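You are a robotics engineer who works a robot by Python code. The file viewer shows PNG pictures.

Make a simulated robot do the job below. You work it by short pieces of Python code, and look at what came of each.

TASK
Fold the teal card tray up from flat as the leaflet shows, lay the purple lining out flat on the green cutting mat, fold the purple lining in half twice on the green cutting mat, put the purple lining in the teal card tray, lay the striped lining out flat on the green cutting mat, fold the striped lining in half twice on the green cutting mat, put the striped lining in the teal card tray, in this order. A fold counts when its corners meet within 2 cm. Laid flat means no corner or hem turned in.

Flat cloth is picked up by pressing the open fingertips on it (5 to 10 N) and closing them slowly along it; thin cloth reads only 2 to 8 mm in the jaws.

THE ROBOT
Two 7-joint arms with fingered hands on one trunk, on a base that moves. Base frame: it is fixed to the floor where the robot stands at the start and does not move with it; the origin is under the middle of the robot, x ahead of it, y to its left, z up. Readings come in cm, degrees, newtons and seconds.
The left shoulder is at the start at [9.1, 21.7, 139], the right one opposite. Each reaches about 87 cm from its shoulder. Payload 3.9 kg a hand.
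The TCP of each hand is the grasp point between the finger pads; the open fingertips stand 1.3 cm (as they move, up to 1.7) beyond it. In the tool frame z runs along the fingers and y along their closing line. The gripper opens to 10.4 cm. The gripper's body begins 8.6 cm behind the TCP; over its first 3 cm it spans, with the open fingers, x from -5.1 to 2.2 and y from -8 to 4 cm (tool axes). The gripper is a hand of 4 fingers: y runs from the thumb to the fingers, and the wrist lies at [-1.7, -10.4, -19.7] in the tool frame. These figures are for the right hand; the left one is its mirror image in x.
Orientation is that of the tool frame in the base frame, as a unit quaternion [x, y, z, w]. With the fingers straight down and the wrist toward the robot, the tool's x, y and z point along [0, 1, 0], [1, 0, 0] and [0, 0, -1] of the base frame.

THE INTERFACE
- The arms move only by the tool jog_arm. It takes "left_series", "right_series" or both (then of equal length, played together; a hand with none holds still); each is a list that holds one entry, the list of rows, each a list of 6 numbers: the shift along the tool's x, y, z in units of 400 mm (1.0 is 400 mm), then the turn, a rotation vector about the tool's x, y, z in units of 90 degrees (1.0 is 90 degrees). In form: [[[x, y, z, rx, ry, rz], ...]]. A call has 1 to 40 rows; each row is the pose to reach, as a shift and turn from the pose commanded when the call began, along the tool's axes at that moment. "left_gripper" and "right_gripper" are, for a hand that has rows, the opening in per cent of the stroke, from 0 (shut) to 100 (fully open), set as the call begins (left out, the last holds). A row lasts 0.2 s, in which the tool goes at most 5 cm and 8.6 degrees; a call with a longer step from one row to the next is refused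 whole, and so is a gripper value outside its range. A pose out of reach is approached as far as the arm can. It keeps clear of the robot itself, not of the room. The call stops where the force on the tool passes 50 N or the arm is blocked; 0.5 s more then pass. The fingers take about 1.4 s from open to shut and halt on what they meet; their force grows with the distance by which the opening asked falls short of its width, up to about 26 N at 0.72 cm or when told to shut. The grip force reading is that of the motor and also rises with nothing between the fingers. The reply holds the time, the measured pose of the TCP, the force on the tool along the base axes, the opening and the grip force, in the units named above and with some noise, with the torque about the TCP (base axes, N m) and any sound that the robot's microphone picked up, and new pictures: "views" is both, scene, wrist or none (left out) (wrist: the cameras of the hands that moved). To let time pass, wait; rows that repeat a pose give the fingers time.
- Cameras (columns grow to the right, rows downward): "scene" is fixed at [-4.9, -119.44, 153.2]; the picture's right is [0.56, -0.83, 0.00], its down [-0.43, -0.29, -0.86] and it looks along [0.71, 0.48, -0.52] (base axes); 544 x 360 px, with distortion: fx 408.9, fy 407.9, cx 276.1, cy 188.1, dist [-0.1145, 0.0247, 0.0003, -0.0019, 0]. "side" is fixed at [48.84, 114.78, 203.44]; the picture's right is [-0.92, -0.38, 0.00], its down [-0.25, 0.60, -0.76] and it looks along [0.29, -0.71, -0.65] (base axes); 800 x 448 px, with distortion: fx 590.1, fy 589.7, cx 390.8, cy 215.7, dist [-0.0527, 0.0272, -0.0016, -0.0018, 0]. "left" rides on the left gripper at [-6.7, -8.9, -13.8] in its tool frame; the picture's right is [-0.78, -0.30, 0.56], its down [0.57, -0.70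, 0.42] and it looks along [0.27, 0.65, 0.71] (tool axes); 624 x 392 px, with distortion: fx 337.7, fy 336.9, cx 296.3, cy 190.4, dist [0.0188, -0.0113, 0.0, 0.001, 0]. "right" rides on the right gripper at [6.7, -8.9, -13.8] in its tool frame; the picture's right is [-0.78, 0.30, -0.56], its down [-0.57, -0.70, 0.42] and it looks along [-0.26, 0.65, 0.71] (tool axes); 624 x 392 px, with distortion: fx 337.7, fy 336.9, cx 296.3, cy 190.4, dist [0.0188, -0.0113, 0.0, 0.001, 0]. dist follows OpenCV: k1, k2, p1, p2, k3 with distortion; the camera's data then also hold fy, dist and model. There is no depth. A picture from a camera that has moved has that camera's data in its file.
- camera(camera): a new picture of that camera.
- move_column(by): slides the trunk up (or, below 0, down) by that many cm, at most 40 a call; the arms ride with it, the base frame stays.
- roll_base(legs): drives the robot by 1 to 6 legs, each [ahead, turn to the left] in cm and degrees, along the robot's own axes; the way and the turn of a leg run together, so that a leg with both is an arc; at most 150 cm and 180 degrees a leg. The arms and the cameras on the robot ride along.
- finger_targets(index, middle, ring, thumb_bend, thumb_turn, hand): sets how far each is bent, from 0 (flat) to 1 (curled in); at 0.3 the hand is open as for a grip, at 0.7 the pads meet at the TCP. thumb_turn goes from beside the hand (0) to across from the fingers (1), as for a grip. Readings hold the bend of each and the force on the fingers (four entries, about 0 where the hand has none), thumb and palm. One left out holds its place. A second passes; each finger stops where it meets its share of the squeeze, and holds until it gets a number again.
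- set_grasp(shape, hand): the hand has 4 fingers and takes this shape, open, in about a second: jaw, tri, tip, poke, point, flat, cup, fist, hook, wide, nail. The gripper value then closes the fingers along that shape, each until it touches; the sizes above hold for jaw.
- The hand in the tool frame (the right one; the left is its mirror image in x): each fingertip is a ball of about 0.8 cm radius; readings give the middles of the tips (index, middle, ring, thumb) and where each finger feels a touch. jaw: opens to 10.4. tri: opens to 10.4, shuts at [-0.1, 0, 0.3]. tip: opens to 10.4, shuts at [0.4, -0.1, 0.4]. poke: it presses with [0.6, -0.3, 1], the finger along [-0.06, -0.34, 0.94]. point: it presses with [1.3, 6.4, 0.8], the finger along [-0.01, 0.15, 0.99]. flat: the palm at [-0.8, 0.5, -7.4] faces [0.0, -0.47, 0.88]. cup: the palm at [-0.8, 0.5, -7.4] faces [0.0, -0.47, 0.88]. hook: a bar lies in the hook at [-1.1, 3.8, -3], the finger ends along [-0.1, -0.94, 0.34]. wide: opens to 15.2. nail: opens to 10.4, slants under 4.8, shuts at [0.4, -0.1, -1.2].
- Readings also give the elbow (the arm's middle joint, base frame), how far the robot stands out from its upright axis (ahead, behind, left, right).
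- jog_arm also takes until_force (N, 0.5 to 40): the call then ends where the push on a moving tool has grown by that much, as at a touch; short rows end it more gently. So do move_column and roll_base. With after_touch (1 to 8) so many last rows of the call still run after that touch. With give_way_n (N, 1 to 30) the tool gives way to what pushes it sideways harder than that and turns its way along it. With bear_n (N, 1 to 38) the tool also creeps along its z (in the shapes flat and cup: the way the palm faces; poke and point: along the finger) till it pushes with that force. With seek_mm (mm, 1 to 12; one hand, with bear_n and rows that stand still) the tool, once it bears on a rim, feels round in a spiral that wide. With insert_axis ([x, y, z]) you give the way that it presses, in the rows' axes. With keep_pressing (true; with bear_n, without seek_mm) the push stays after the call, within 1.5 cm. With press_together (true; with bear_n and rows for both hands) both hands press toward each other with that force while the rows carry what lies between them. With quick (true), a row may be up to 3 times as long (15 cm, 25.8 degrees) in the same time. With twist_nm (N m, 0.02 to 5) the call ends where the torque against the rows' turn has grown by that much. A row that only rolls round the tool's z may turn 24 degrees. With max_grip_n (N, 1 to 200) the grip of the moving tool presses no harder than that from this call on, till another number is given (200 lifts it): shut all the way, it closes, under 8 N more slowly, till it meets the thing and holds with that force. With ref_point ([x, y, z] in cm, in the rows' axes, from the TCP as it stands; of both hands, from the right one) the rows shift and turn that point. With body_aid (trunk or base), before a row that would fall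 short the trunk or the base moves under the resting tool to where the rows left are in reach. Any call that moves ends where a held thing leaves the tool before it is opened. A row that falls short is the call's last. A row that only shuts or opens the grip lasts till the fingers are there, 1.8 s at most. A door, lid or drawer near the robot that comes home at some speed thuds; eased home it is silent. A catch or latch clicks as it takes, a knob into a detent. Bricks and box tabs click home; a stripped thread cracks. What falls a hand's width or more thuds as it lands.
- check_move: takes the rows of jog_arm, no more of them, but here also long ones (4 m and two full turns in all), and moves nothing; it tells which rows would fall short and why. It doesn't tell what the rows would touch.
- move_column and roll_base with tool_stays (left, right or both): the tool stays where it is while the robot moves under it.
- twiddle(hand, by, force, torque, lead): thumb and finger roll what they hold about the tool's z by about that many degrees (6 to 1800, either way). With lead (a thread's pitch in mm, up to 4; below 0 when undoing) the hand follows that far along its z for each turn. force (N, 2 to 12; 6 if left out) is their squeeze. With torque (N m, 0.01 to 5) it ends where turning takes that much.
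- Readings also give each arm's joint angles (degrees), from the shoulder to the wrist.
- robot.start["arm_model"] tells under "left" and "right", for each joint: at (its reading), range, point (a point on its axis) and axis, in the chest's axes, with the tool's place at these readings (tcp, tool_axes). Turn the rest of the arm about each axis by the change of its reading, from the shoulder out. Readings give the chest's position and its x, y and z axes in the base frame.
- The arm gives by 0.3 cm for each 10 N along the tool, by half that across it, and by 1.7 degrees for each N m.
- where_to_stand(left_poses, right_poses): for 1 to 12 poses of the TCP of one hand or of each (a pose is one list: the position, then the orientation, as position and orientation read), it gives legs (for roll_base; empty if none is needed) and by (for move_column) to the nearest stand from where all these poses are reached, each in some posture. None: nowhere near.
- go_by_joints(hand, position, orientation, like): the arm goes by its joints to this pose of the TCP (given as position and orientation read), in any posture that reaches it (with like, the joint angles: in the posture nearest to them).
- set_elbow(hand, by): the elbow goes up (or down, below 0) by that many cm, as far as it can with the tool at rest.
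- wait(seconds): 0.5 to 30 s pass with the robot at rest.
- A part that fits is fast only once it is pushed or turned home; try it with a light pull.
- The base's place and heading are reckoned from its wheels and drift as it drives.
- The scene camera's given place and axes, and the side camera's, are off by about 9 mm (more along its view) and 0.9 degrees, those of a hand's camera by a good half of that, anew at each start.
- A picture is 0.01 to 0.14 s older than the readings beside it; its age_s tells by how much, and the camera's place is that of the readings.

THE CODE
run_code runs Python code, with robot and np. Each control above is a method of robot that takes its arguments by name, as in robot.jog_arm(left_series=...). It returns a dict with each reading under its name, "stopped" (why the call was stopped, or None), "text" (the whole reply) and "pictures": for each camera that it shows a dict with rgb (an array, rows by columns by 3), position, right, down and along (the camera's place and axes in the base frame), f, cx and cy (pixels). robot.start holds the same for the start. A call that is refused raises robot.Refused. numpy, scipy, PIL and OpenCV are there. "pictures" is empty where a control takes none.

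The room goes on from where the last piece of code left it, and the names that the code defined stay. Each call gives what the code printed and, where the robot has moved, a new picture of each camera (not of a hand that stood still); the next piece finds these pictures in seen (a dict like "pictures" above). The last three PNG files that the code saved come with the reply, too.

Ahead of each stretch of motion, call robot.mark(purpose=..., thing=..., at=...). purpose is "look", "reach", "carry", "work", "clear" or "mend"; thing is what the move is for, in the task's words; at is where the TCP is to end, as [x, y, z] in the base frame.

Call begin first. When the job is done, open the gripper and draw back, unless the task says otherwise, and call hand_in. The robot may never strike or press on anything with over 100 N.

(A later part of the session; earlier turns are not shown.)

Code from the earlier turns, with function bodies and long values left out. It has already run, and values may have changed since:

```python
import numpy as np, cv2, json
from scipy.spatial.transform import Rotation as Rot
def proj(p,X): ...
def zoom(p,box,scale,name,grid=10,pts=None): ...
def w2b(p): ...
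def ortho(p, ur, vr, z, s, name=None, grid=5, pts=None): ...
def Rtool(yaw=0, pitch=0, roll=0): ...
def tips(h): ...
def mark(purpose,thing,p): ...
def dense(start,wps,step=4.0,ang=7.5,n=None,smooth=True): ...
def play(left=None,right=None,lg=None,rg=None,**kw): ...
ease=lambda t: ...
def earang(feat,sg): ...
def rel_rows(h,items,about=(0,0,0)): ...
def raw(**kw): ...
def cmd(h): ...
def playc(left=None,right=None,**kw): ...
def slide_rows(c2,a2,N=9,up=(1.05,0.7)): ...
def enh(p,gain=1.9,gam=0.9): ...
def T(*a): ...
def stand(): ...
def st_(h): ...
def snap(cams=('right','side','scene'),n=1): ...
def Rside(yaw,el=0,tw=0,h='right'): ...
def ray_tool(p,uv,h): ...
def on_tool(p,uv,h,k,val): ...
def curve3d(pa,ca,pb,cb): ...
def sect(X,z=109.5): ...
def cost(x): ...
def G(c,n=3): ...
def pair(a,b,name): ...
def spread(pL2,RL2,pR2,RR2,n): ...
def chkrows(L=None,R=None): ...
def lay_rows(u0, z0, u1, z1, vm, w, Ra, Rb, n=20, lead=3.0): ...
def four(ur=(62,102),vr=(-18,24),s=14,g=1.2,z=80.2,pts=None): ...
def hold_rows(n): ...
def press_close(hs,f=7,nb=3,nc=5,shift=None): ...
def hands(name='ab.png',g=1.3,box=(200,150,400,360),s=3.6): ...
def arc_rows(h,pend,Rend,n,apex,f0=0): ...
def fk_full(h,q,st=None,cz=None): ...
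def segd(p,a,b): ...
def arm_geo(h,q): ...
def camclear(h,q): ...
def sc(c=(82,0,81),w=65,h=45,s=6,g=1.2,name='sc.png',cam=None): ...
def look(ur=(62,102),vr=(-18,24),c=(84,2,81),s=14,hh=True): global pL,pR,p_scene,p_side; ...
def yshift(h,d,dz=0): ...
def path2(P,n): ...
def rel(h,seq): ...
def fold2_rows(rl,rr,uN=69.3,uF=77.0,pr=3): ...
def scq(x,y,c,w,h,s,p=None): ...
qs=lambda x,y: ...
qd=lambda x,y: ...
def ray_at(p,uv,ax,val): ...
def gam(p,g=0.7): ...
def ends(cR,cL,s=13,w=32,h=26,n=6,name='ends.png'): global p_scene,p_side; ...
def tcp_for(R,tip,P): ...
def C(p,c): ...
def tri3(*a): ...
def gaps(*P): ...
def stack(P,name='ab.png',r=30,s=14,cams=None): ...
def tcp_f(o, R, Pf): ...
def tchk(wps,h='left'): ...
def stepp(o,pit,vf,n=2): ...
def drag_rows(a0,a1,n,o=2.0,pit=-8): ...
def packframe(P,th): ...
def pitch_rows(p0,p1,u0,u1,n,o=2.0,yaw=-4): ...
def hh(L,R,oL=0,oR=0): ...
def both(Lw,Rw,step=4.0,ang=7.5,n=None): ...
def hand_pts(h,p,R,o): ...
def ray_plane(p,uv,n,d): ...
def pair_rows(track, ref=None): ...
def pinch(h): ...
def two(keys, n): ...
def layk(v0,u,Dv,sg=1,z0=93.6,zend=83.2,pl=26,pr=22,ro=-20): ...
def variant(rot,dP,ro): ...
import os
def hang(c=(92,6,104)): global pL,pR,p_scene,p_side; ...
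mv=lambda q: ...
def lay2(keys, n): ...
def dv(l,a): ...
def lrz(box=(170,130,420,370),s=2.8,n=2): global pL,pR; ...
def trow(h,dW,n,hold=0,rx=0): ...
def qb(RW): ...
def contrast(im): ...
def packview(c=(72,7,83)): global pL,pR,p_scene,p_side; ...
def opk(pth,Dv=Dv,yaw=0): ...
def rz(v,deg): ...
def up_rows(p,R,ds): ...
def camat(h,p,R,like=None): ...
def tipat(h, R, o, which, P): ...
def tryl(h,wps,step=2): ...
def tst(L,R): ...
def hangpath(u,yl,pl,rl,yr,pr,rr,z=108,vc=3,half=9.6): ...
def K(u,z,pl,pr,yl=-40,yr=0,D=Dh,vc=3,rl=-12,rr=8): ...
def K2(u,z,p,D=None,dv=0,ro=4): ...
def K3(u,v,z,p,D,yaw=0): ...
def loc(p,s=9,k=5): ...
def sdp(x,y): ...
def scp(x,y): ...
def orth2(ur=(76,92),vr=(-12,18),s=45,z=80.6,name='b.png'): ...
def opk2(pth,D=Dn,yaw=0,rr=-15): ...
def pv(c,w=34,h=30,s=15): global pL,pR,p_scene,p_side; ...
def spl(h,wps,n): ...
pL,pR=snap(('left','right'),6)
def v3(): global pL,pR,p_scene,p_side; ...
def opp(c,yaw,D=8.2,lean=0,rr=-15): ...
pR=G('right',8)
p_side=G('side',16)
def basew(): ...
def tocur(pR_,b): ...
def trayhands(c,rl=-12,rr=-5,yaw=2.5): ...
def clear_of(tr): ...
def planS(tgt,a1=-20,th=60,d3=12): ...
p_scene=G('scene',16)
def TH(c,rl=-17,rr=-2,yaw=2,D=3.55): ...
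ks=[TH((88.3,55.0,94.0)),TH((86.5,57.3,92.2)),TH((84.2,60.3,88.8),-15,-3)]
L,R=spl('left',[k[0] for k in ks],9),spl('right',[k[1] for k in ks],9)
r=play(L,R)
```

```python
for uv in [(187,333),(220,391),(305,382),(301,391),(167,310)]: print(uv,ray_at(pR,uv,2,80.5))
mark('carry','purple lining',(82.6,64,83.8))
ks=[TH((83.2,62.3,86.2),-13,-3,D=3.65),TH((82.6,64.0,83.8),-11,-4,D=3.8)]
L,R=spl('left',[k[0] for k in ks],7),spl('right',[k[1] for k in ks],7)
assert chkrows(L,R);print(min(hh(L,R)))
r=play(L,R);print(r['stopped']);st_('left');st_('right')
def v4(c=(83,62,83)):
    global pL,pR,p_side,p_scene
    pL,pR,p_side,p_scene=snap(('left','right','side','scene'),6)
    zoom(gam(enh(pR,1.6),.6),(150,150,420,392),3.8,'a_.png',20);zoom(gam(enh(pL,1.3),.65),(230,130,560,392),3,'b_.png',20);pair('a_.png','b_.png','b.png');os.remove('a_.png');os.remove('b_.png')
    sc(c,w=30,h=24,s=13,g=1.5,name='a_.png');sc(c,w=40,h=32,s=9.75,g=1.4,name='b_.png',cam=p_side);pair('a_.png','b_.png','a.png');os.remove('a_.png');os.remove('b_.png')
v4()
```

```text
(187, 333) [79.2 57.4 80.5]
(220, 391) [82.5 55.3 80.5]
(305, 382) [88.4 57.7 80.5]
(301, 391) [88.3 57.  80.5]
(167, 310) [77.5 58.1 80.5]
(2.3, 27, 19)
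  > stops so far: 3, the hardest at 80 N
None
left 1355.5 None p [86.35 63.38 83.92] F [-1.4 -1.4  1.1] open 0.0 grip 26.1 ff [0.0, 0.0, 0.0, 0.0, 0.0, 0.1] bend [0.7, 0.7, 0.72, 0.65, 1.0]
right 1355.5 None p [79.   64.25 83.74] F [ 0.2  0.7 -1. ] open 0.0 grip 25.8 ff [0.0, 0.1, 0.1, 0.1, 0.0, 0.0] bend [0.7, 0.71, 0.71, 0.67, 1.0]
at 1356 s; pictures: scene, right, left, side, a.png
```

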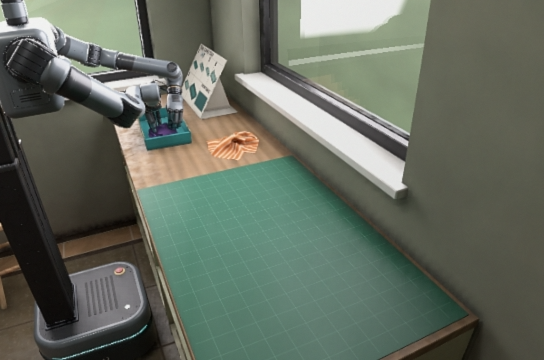

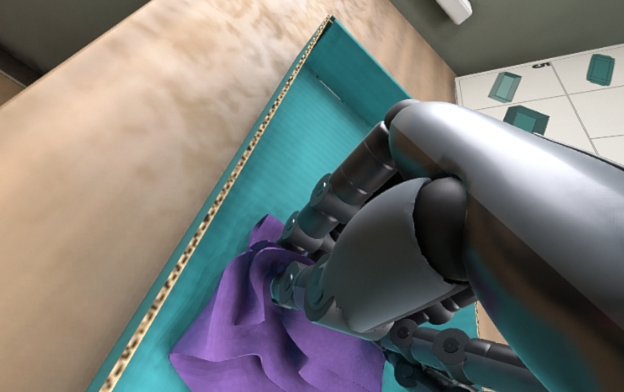

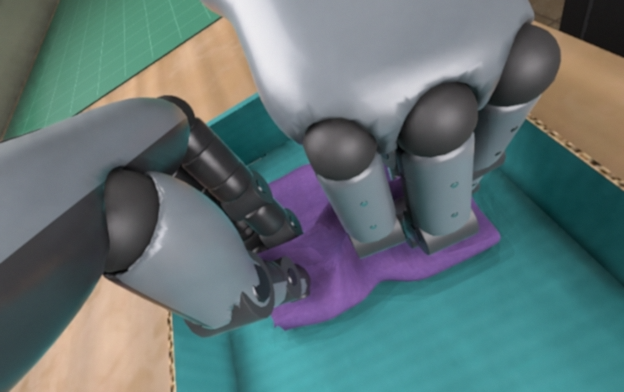

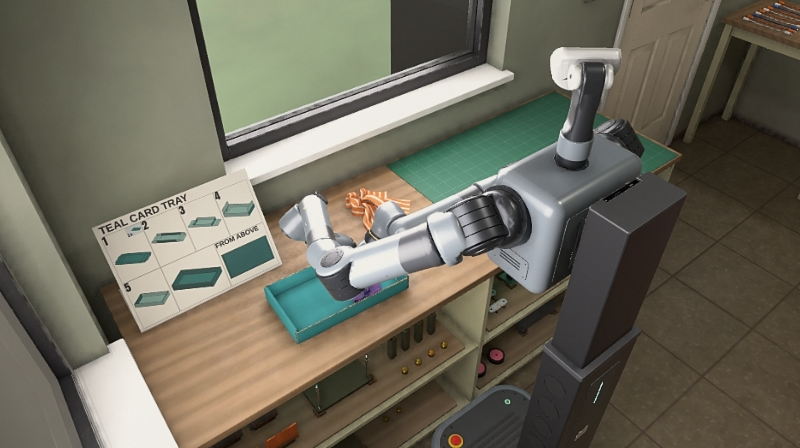

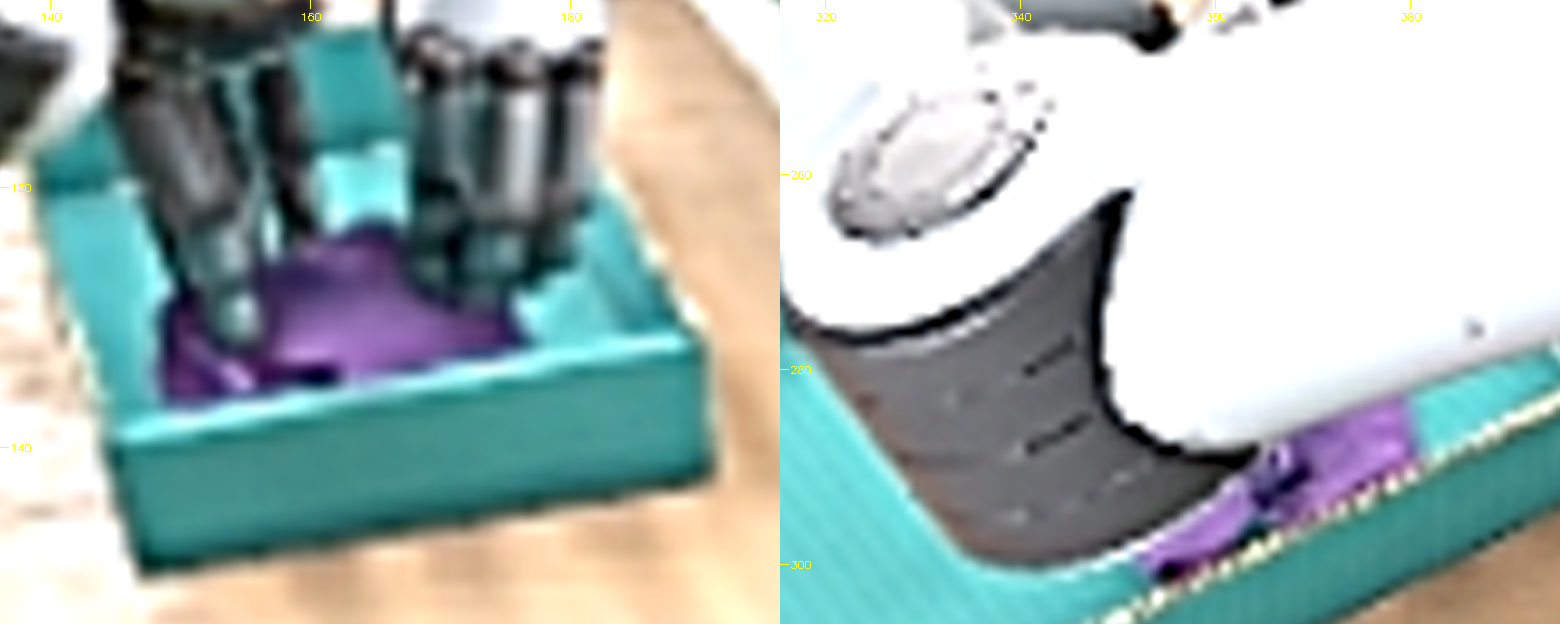

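View /workdir/runs/start0/b.png

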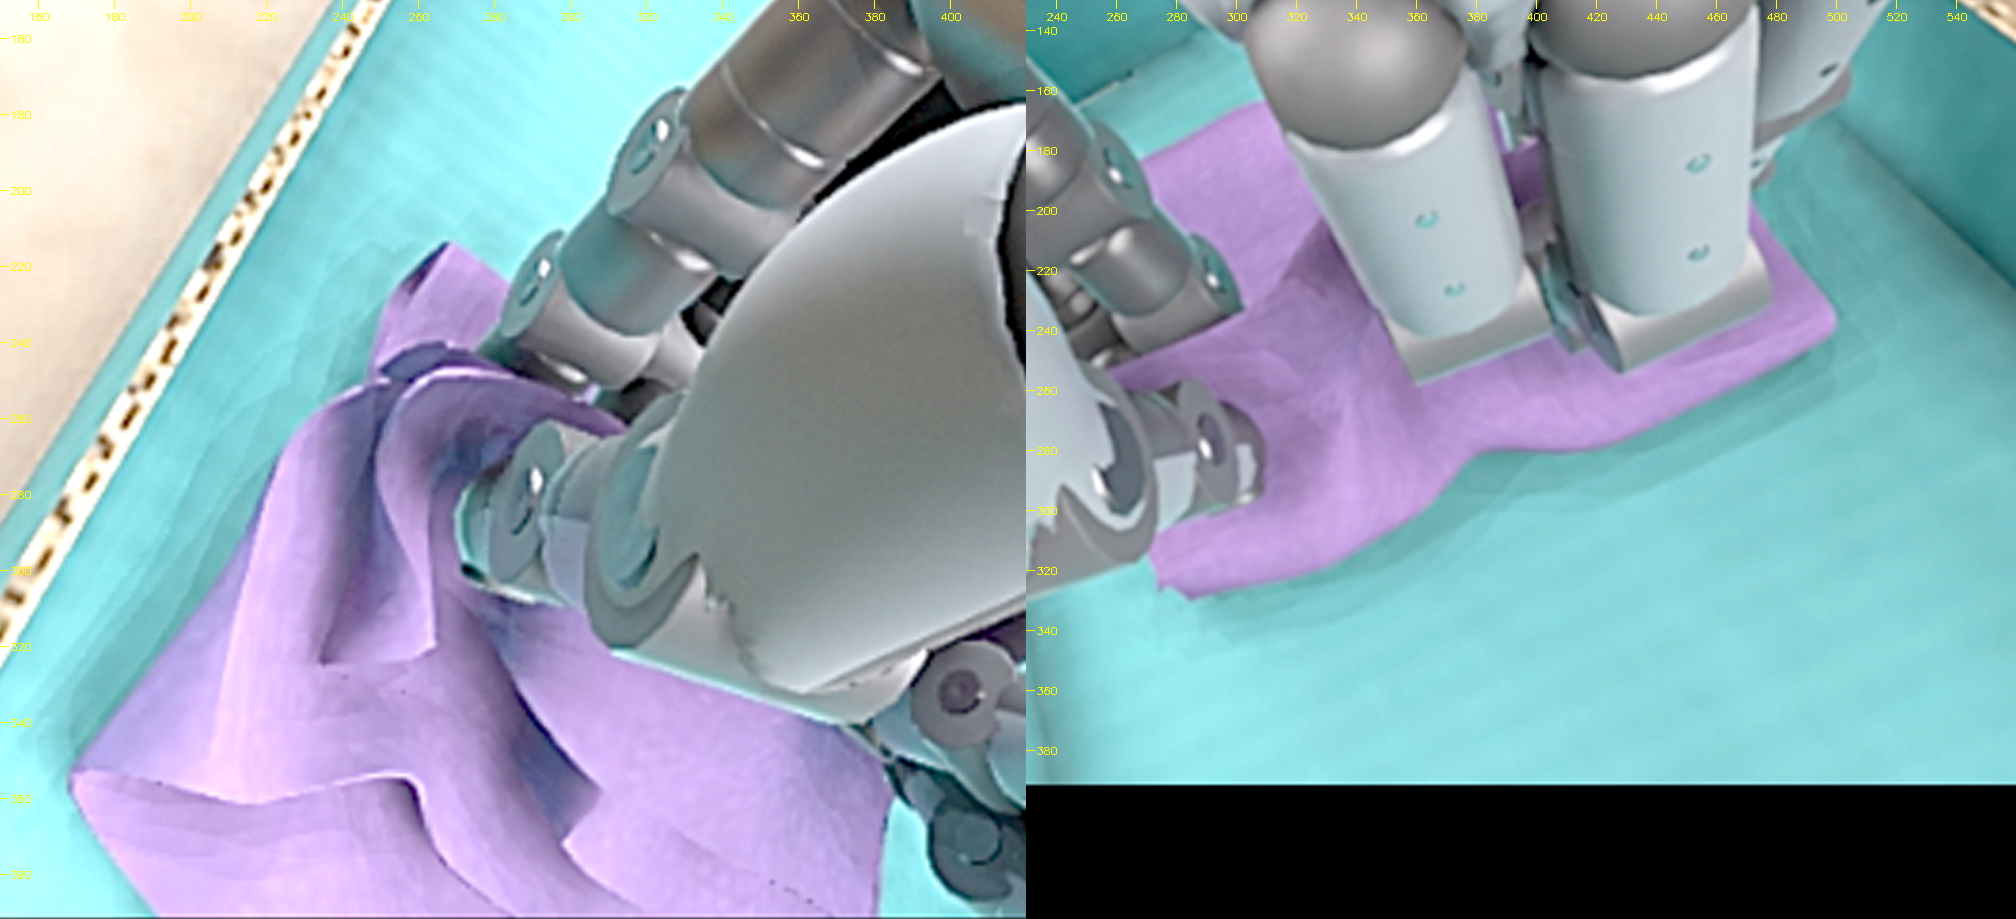

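```python
for uv in [(169,357),(190,391),(258,355),(285,391),(298,372),(320,391),(380,391),(385,360)]: print('R',uv,ray_at(pR,uv,2,80.5),ray_at(pR,uv,2,81.5))
for uv in [(307,163),(268,183),(500,236),(285,329),(378,282)]: print('L',uv,ray_at(pL,uv,2,80.5),ray_at(pL,uv,2,81.5))
for uv in [(175,127),(177,132),(148,135)]: print('S',uv,ray_at(p_scene,uv,2,81))
ortho(gam(enh(pR,1.5),.6),(72,94),(50,72),80.7,36,'a_.png',2);ortho(gam(enh(pL,1.5),.6),(72,94),(50,72),80.7,36,'b_.png',2);pair('a_.png','b_.png','o.png');os.remove('a_.png');os.remove('b_.png')
print(tips('left'),tips('right'))
```

```text
R (169, 357) [75.7 58.7 80.5] [75.4 58.5 81.5]
R (190, 391) [77.2 57.8 80.5] [76.8 57.6 81.5]
R (258, 355) [80.  60.2 80.5] [79.5 60.  81.5]
R (285, 391) [82.2 59.2 80.5] [81.5 59.  81.5]
R (298, 372) [82.7 60.3 80.5] [82.  60.  81.5]
R (320, 391) [84.4 59.9 80.5] [83.6 59.6 81.5]
R (380, 391) [89.2 61.3 80.5] [88.1 61.  81.5]
R (385, 360) [89.6 63.3 80.5] [88.4 62.8 81.5]
L (307, 163) [82.8 55.3 80.5] [82.8 56.3 81.5]
L (268, 183) [86.1 54.9 80.5] [85.9 55.9 81.5]
L (500, 236) [76.6 66.7 80.5] [76.9 67.1 81.5]
L (285, 329) [88.7 65.3 80.5] [88.3 65.7 81.5]
L (378, 282) [82.9 65.6 80.5] [82.9 66.  81.5]
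S (175, 127) [88.1 67.9 81. ]
S (177, 132) [87.5 61.8 81. ]
S (148, 135) [75.3 64.6 81. ]
[[85.58517469 63.25238276 83.68523786]
 [87.3507284  62.98539531 83.20446996]
 [89.14916972 63.09057974 83.26055073]
 [86.59724687 64.59528881 83.71545775]] [[78.42673319 64.66563977 83.30537638]
 [80.04056962 64.56529998 83.40717962]
 [81.90452539 64.25812411 83.88416168]
 [78.96699062 62.86822203 83.43464893]]
at 1356 s; pictures: o.png
```

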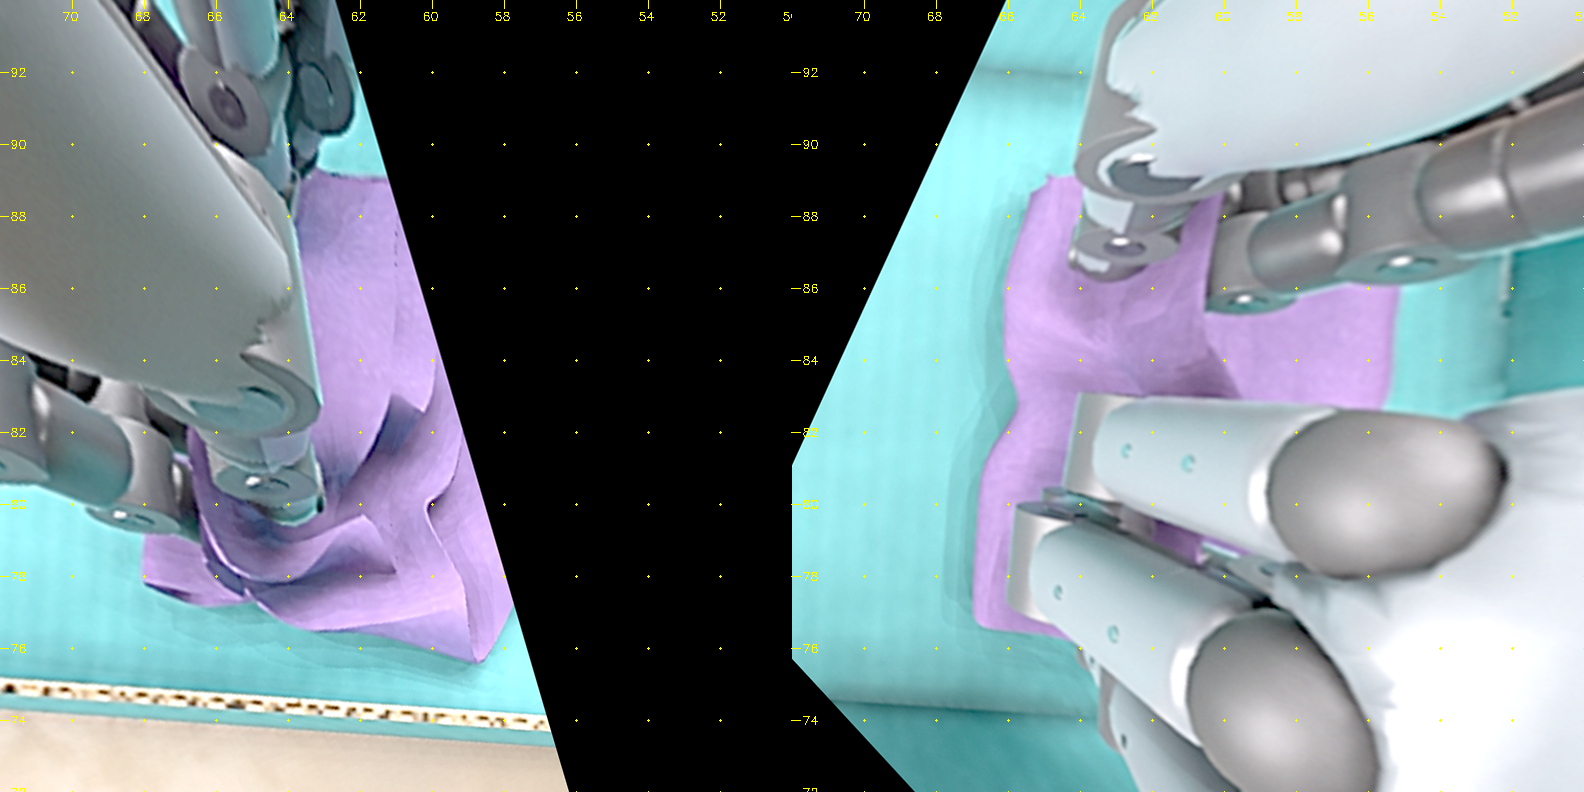

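```python
l=(np.array((86.45,63.6,82.2)),Rtool(-94,2.5,-6));r_=(np.array((78.85,64.3,82.2)),Rtool(86,1.8,-5))
print([hh([l],[r_],o,o*1.12)[0] for o in (0,2,4,5.8)])
L,R=spl('left',[l],5),spl('right',[r_],5)
assert chkrows(L,R) and min(hh(L,R))[0]>1.4
mark('carry','purple lining',(82.6,64,82.2))
r=play(L,R);print(r['stopped']);st_('left');st_('right');print(tips('left'),tips('right'))
```

```text
[(2.1, 27, 19), (2.2, 27, 19), (2.1, 27, 19), (2.1, 29, 19)]
  > stops so far: 3, the hardest at 80 N
None
left 1356.9 None p [86.38 63.68 82.42] F [-3.  -0.8  6. ] open 0.0 grip 25.8 ff [0.1, 0.1, 0.0, 0.1, 0.0, 0.0] bend [0.7, 0.7, 0.72, 0.66, 1.0]
right 1356.9 None p [78.74 64.2  82.38] F [ 3.8  1.5 -0.8] open 0.0 grip 26.2 ff [0.0, 0.0, 0.1, 0.1, 0.1, 0.1] bend [0.7, 0.71, 0.71, 0.67, 1.0]
[[85.64728624 63.53732673 82.11722016]
 [87.42194039 63.29270392 81.90635925]
 [89.2357271  63.37163098 82.05212718]
 [86.6518329  64.8843022  82.18893559]] [[78.17935976 64.61234781 81.93639825]
 [79.89879927 64.48977335 81.97249901]
 [81.76007152 64.19032264 82.51957752]
 [78.72044653 62.81487094 82.06130628]]
at 1357 s; pictures: scene, right, left, side
```

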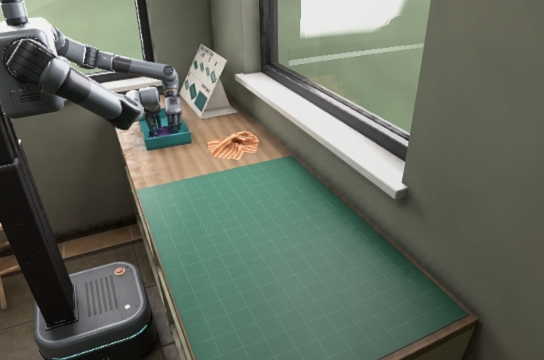

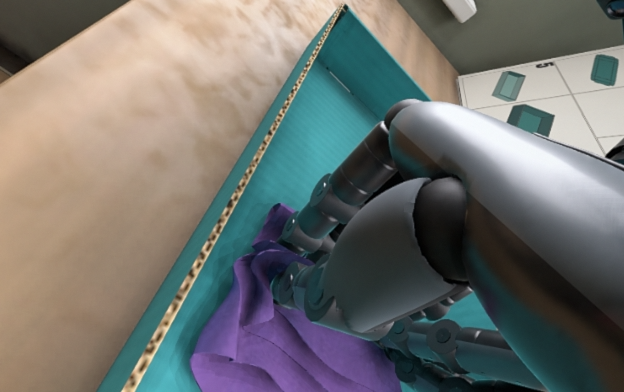

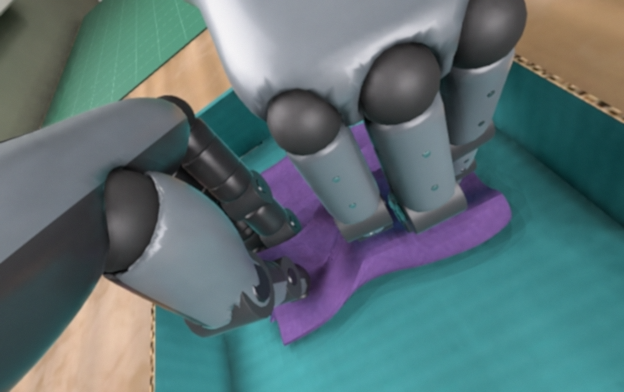

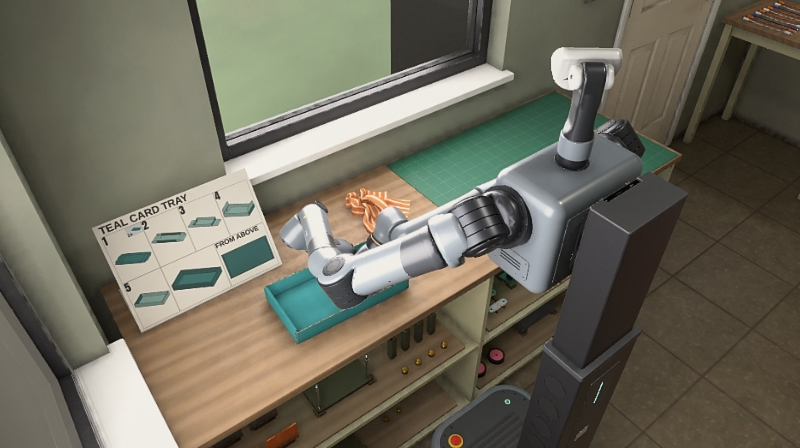

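```python
mark('work','purple lining',(82.4,61.5,82.0))
l=(np.array((86.2,61.1,82.0)),Rtool(-94,2.0,-5));r_=(np.array((78.7,61.8,81.95)),Rtool(86,1.6,-4))
L,R=dense(cmd('left'),[l],n=4),dense(cmd('right'),[r_],n=4)
L+=[L[-1]]*2;R+=[R[-1]]*2
print(min(hh(L,R,5.8,6.6)))
r=play(L,R,lg=56,rg=62);print(r['stopped']);st_('left');st_('right');print(tips('left'),tips('right'))
def v4(c=(83,62,83)):
    global pL,pR,p_side,p_scene
    pL,pR,p_side,p_scene=snap(('left','right','side','scene'),6)
    zoom(gam(enh(pR,1.6),.6),(150,130,420,392),3.5,'a_.png',20);zoom(gam(enh(pL,1.3),.65),(230,100,580,392),3,'b_.png',20);pair('a_.png','b_.png','hb.png');os.remove('a_.png');os.remove('b_.png')
v4()
```

```text
(1.8, 7, 32)
  > stops so far: 3, the hardest at 80 N
None
left 1358.5 None p [86.19 61.16 81.97] F [0.1 1.  0.6] open 4.94 grip 0.0 ff [0.1, 0.1, 0.0, 0.1, 0.1, 0.0] bend [0.54, 0.51, 0.51, 0.51, 1.0]
right 1358.5 None p [78.72 61.79 81.81] F [-0.7  0.2 -0.1] open 6.28 grip 0.0 ff [0.0, 0.1, 0.1, 0.0, 0.1, 0.1] bend [0.45, 0.45, 0.46, 0.47, 0.99]
[[85.02928322 58.29110143 81.84321554]
 [87.06403855 57.79190681 81.70330316]
 [89.11892826 57.61455035 81.63349645]
 [86.39788035 64.46558447 81.60300502]] [[78.05511929 65.91500412 81.53429732]
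 [80.1058946  65.61925695 81.65535198]
 [82.32539179 65.59918573 82.2267795 ]
 [78.48659652 57.67753623 81.34949959]]
at 1359 s; pictures: scene, right, left, side, hb.png
```

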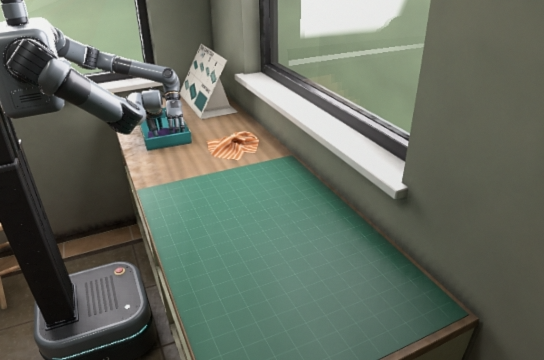

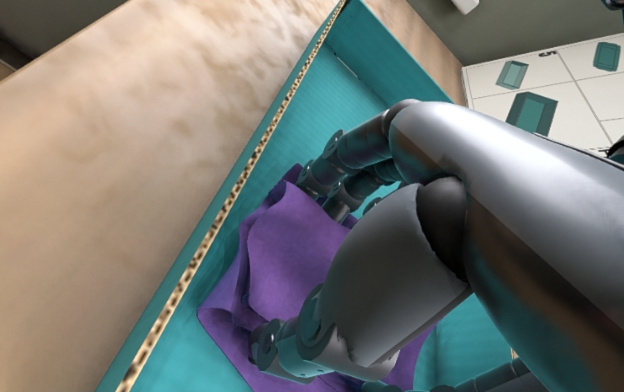

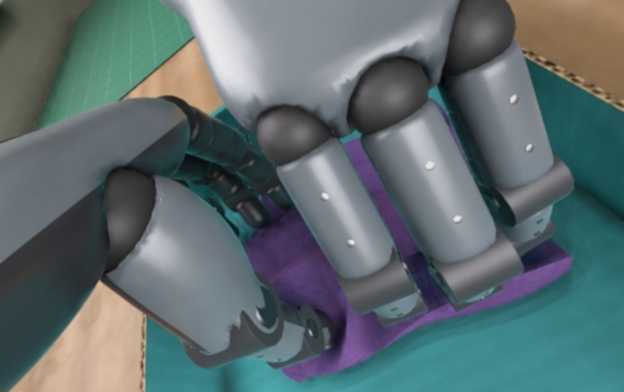

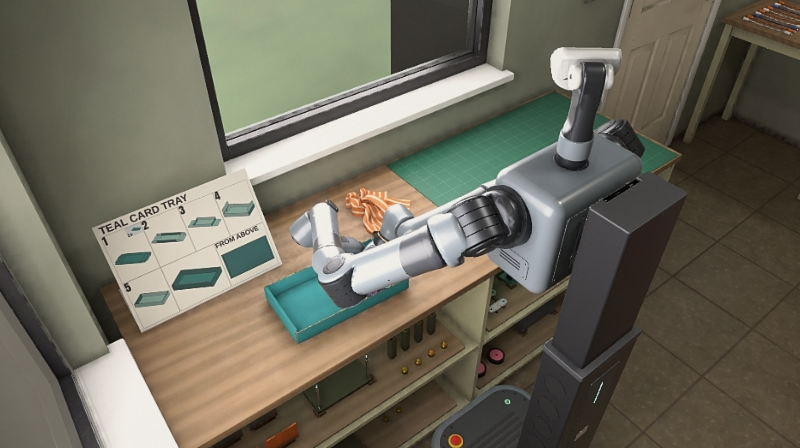

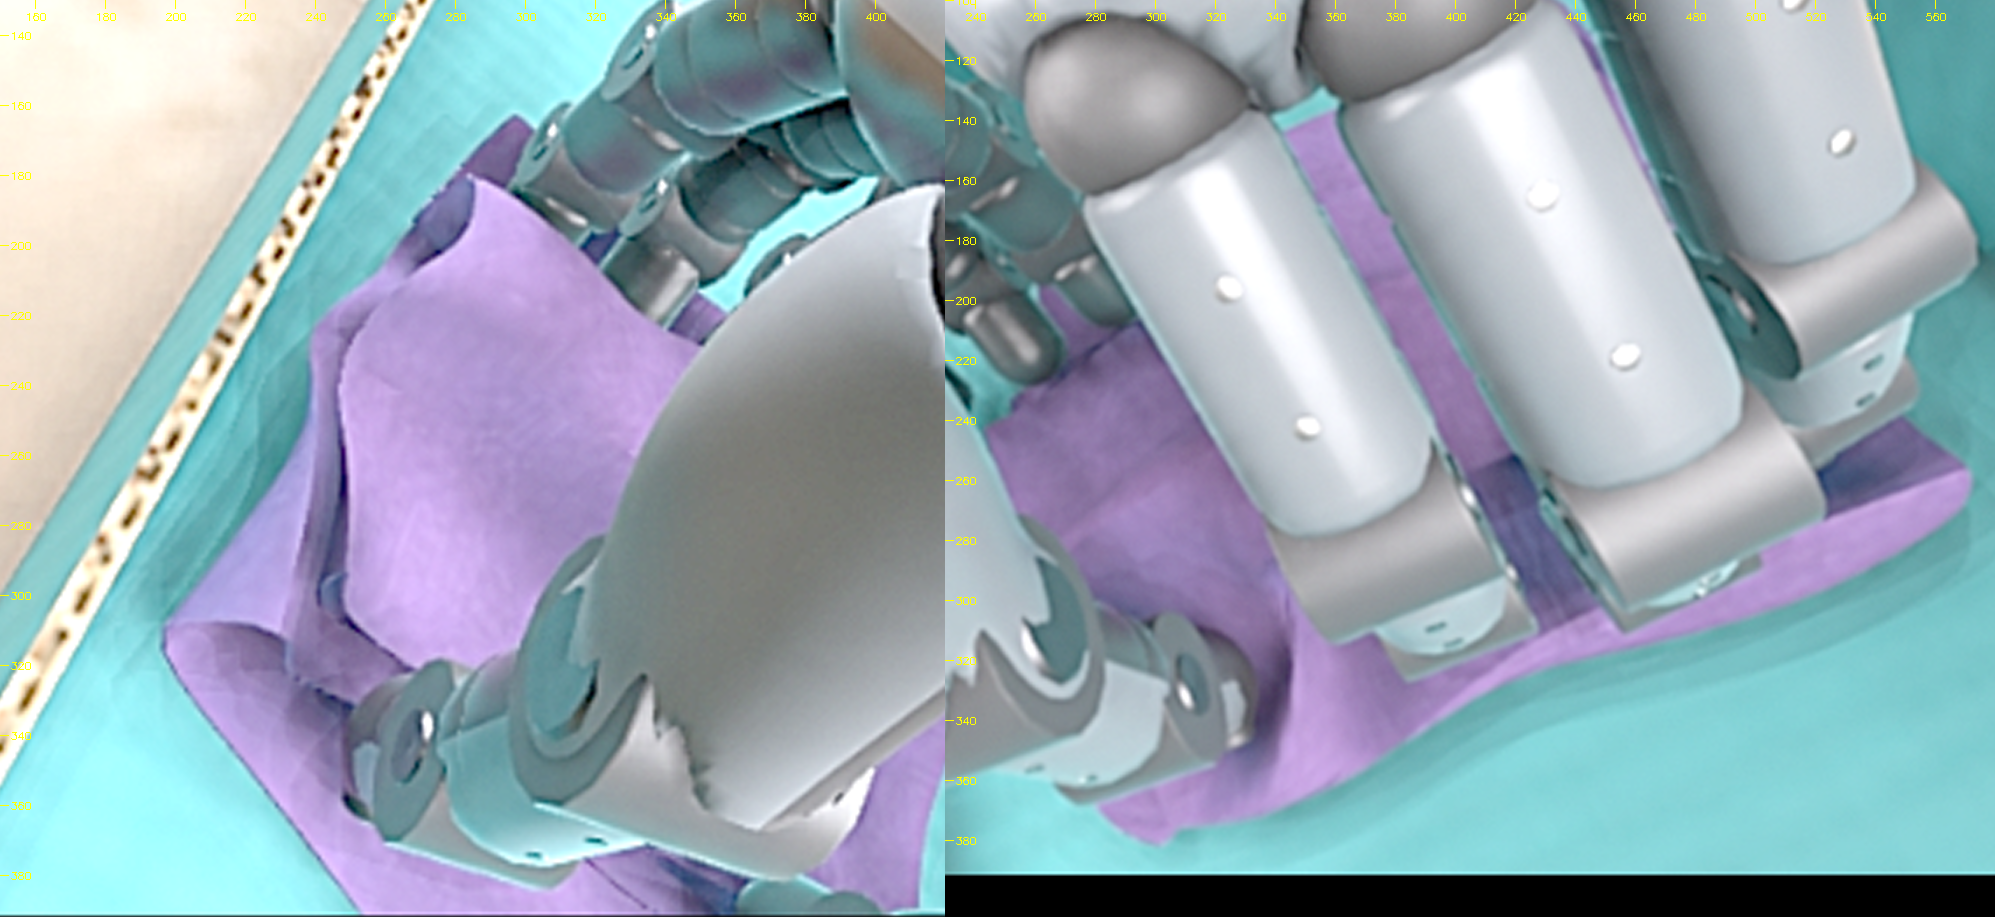

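```python
mark('clear','purple lining',(82,60,92))
(a,Ra),(b,Rb)=cmd('left'),cmd('right')
L=spl('left',[(a+(0,0,4.5),Ra),(np.array((89,65,92)),Rtool(-94,2,-8))],8);R=spl('right',[(b+(0,0,4.5),Rb),(np.array((75,50,92)),Rtool(80,4,-8))],8)
assert chkrows(L,R);print(hh(L,R,5.8,6.4))
r=play(L,R);print(r['stopped']);st_('left');st_('right')
pv((83,62,83),w=30,h=24,s=13)
ortho(gam(enh(pR,1.5),.6),(72,94),(50,72),80.8,36,'a_.png',2);ortho(gam(enh(pL,1.5),.6),(72,94),(50,72),80.8,36,'b_.png',2);pair('a_.png','b_.png','o.png');os.remove('a_.png');os.remove('b_.png')
```

```text
[(1.7, 29, 19), (1.7, 32, 23), (1.8, 32, 23), (2.4, 32, 23), (3.2, 7, 22), (4.0, 2, 17), (6.0, 3, 19), (8.8, 3, 19)]
  > stops so far: 3, the hardest at 80 N
None
left 1361.1 None p [88.95 65.15 91.87] F [-0.5 -0.7  0.3] open 5.82 grip 0.0 ff [0.1, 0.0, 0.0, 0.1, 0.0, 0.0] bend [0.48, 0.48, 0.47, 0.47, 1.0]
right 1361.1 None p [75.11 50.14 92.07] F [-0.1  0.2 -0.1] open 6.28 grip 0.1 ff [0.0, 0.1, 0.0, 0.0, 0.1, 0.1] bend [0.45, 0.45, 0.46, 0.47, 0.99]
at 1361 s; pictures: scene, right, left, side, sc.png, lr.png, o.png
```

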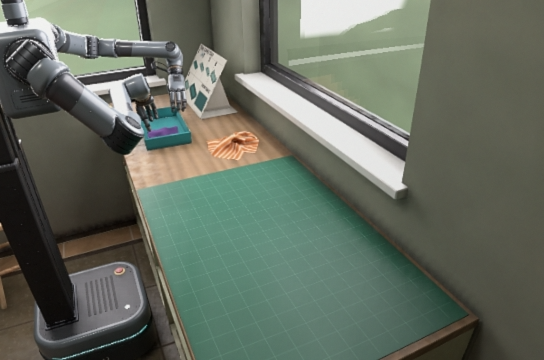

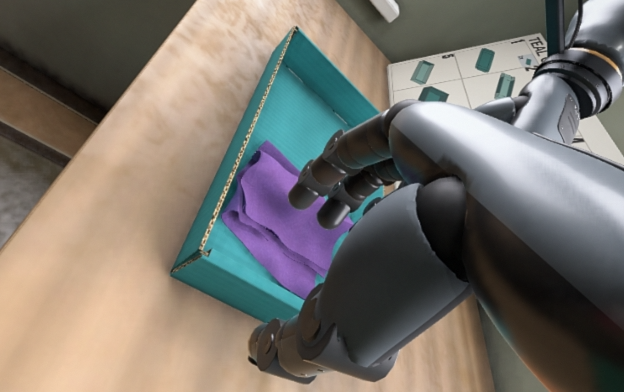

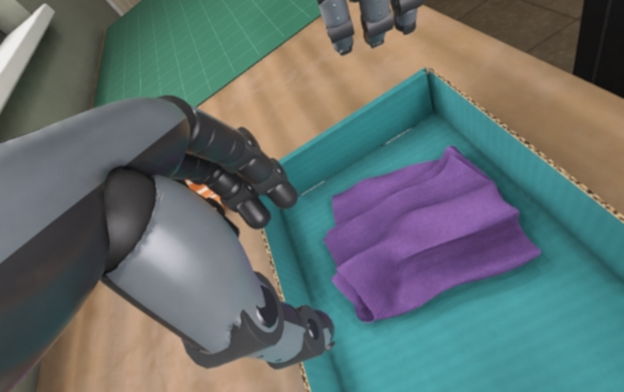

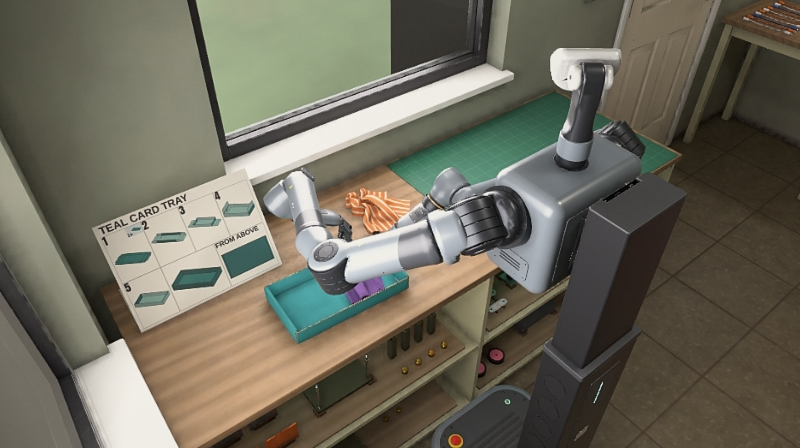

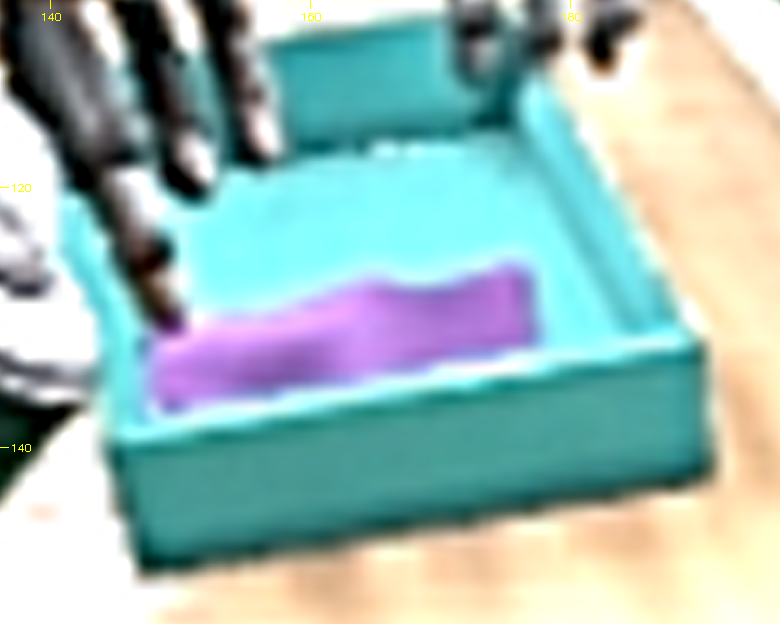

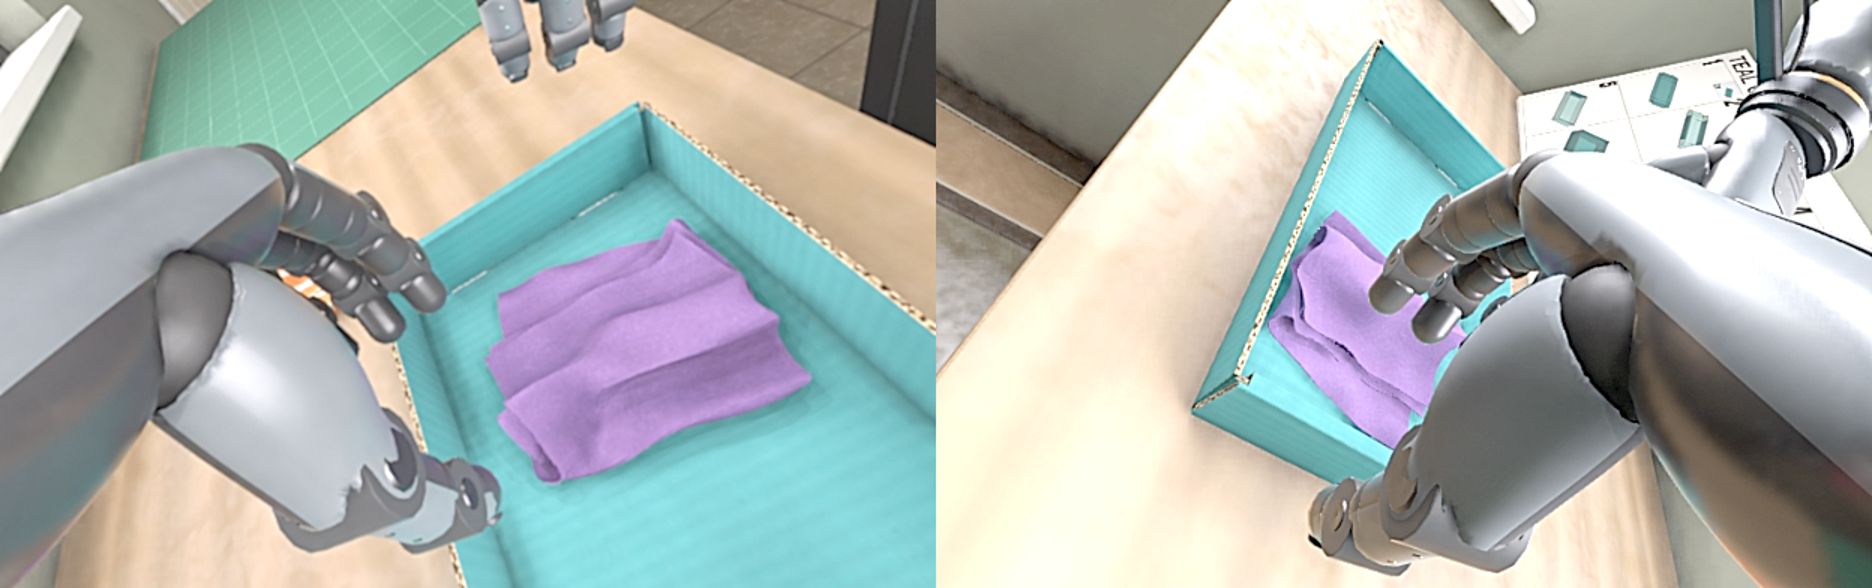

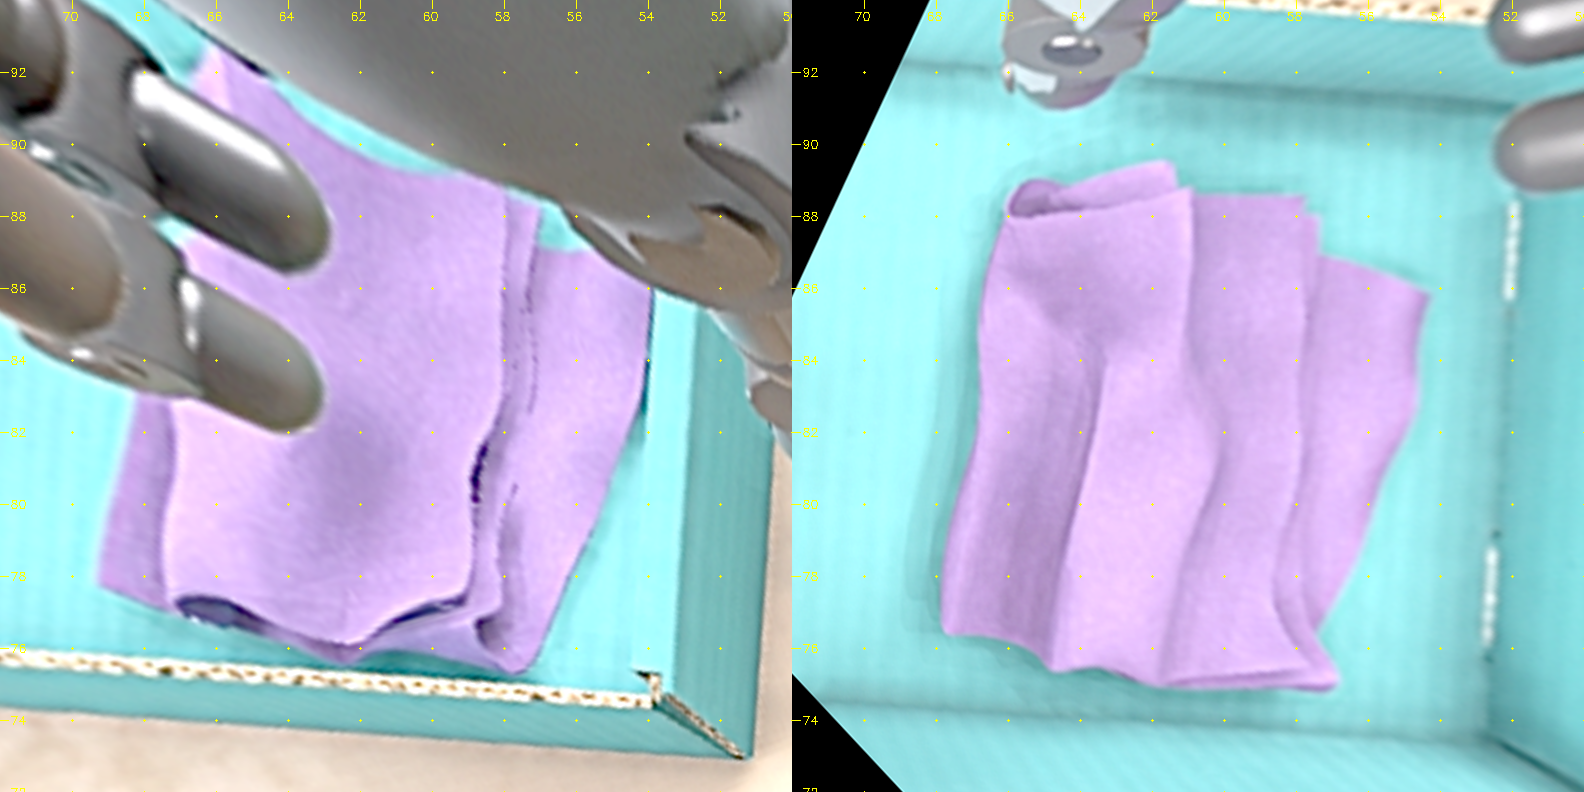

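```python
pL,pR=snap(('left','right'),12)
zoom(gam(enh(pL,1.8),.7),(310,135,550,335),4.4,'a_.png',20);zoom(gam(enh(pR,1.8),.6),(205,125,365,305),4.9,'b_.png',20);pair('a_.png','b_.png','hb.png');os.remove('a_.png');os.remove('b_.png')
zoom(loc(pL,6,2.0),(315,185,415,330),6,'a_.png',10);zoom(loc(pR,6,2.0),(215,190,345,305),7.5,'b_.png',10);pair('a_.png','b_.png','hc.png');os.remove('a_.png');os.remove('b_.png')
```

```text
at 1361 s; pictures: hb.png, hc.png
```

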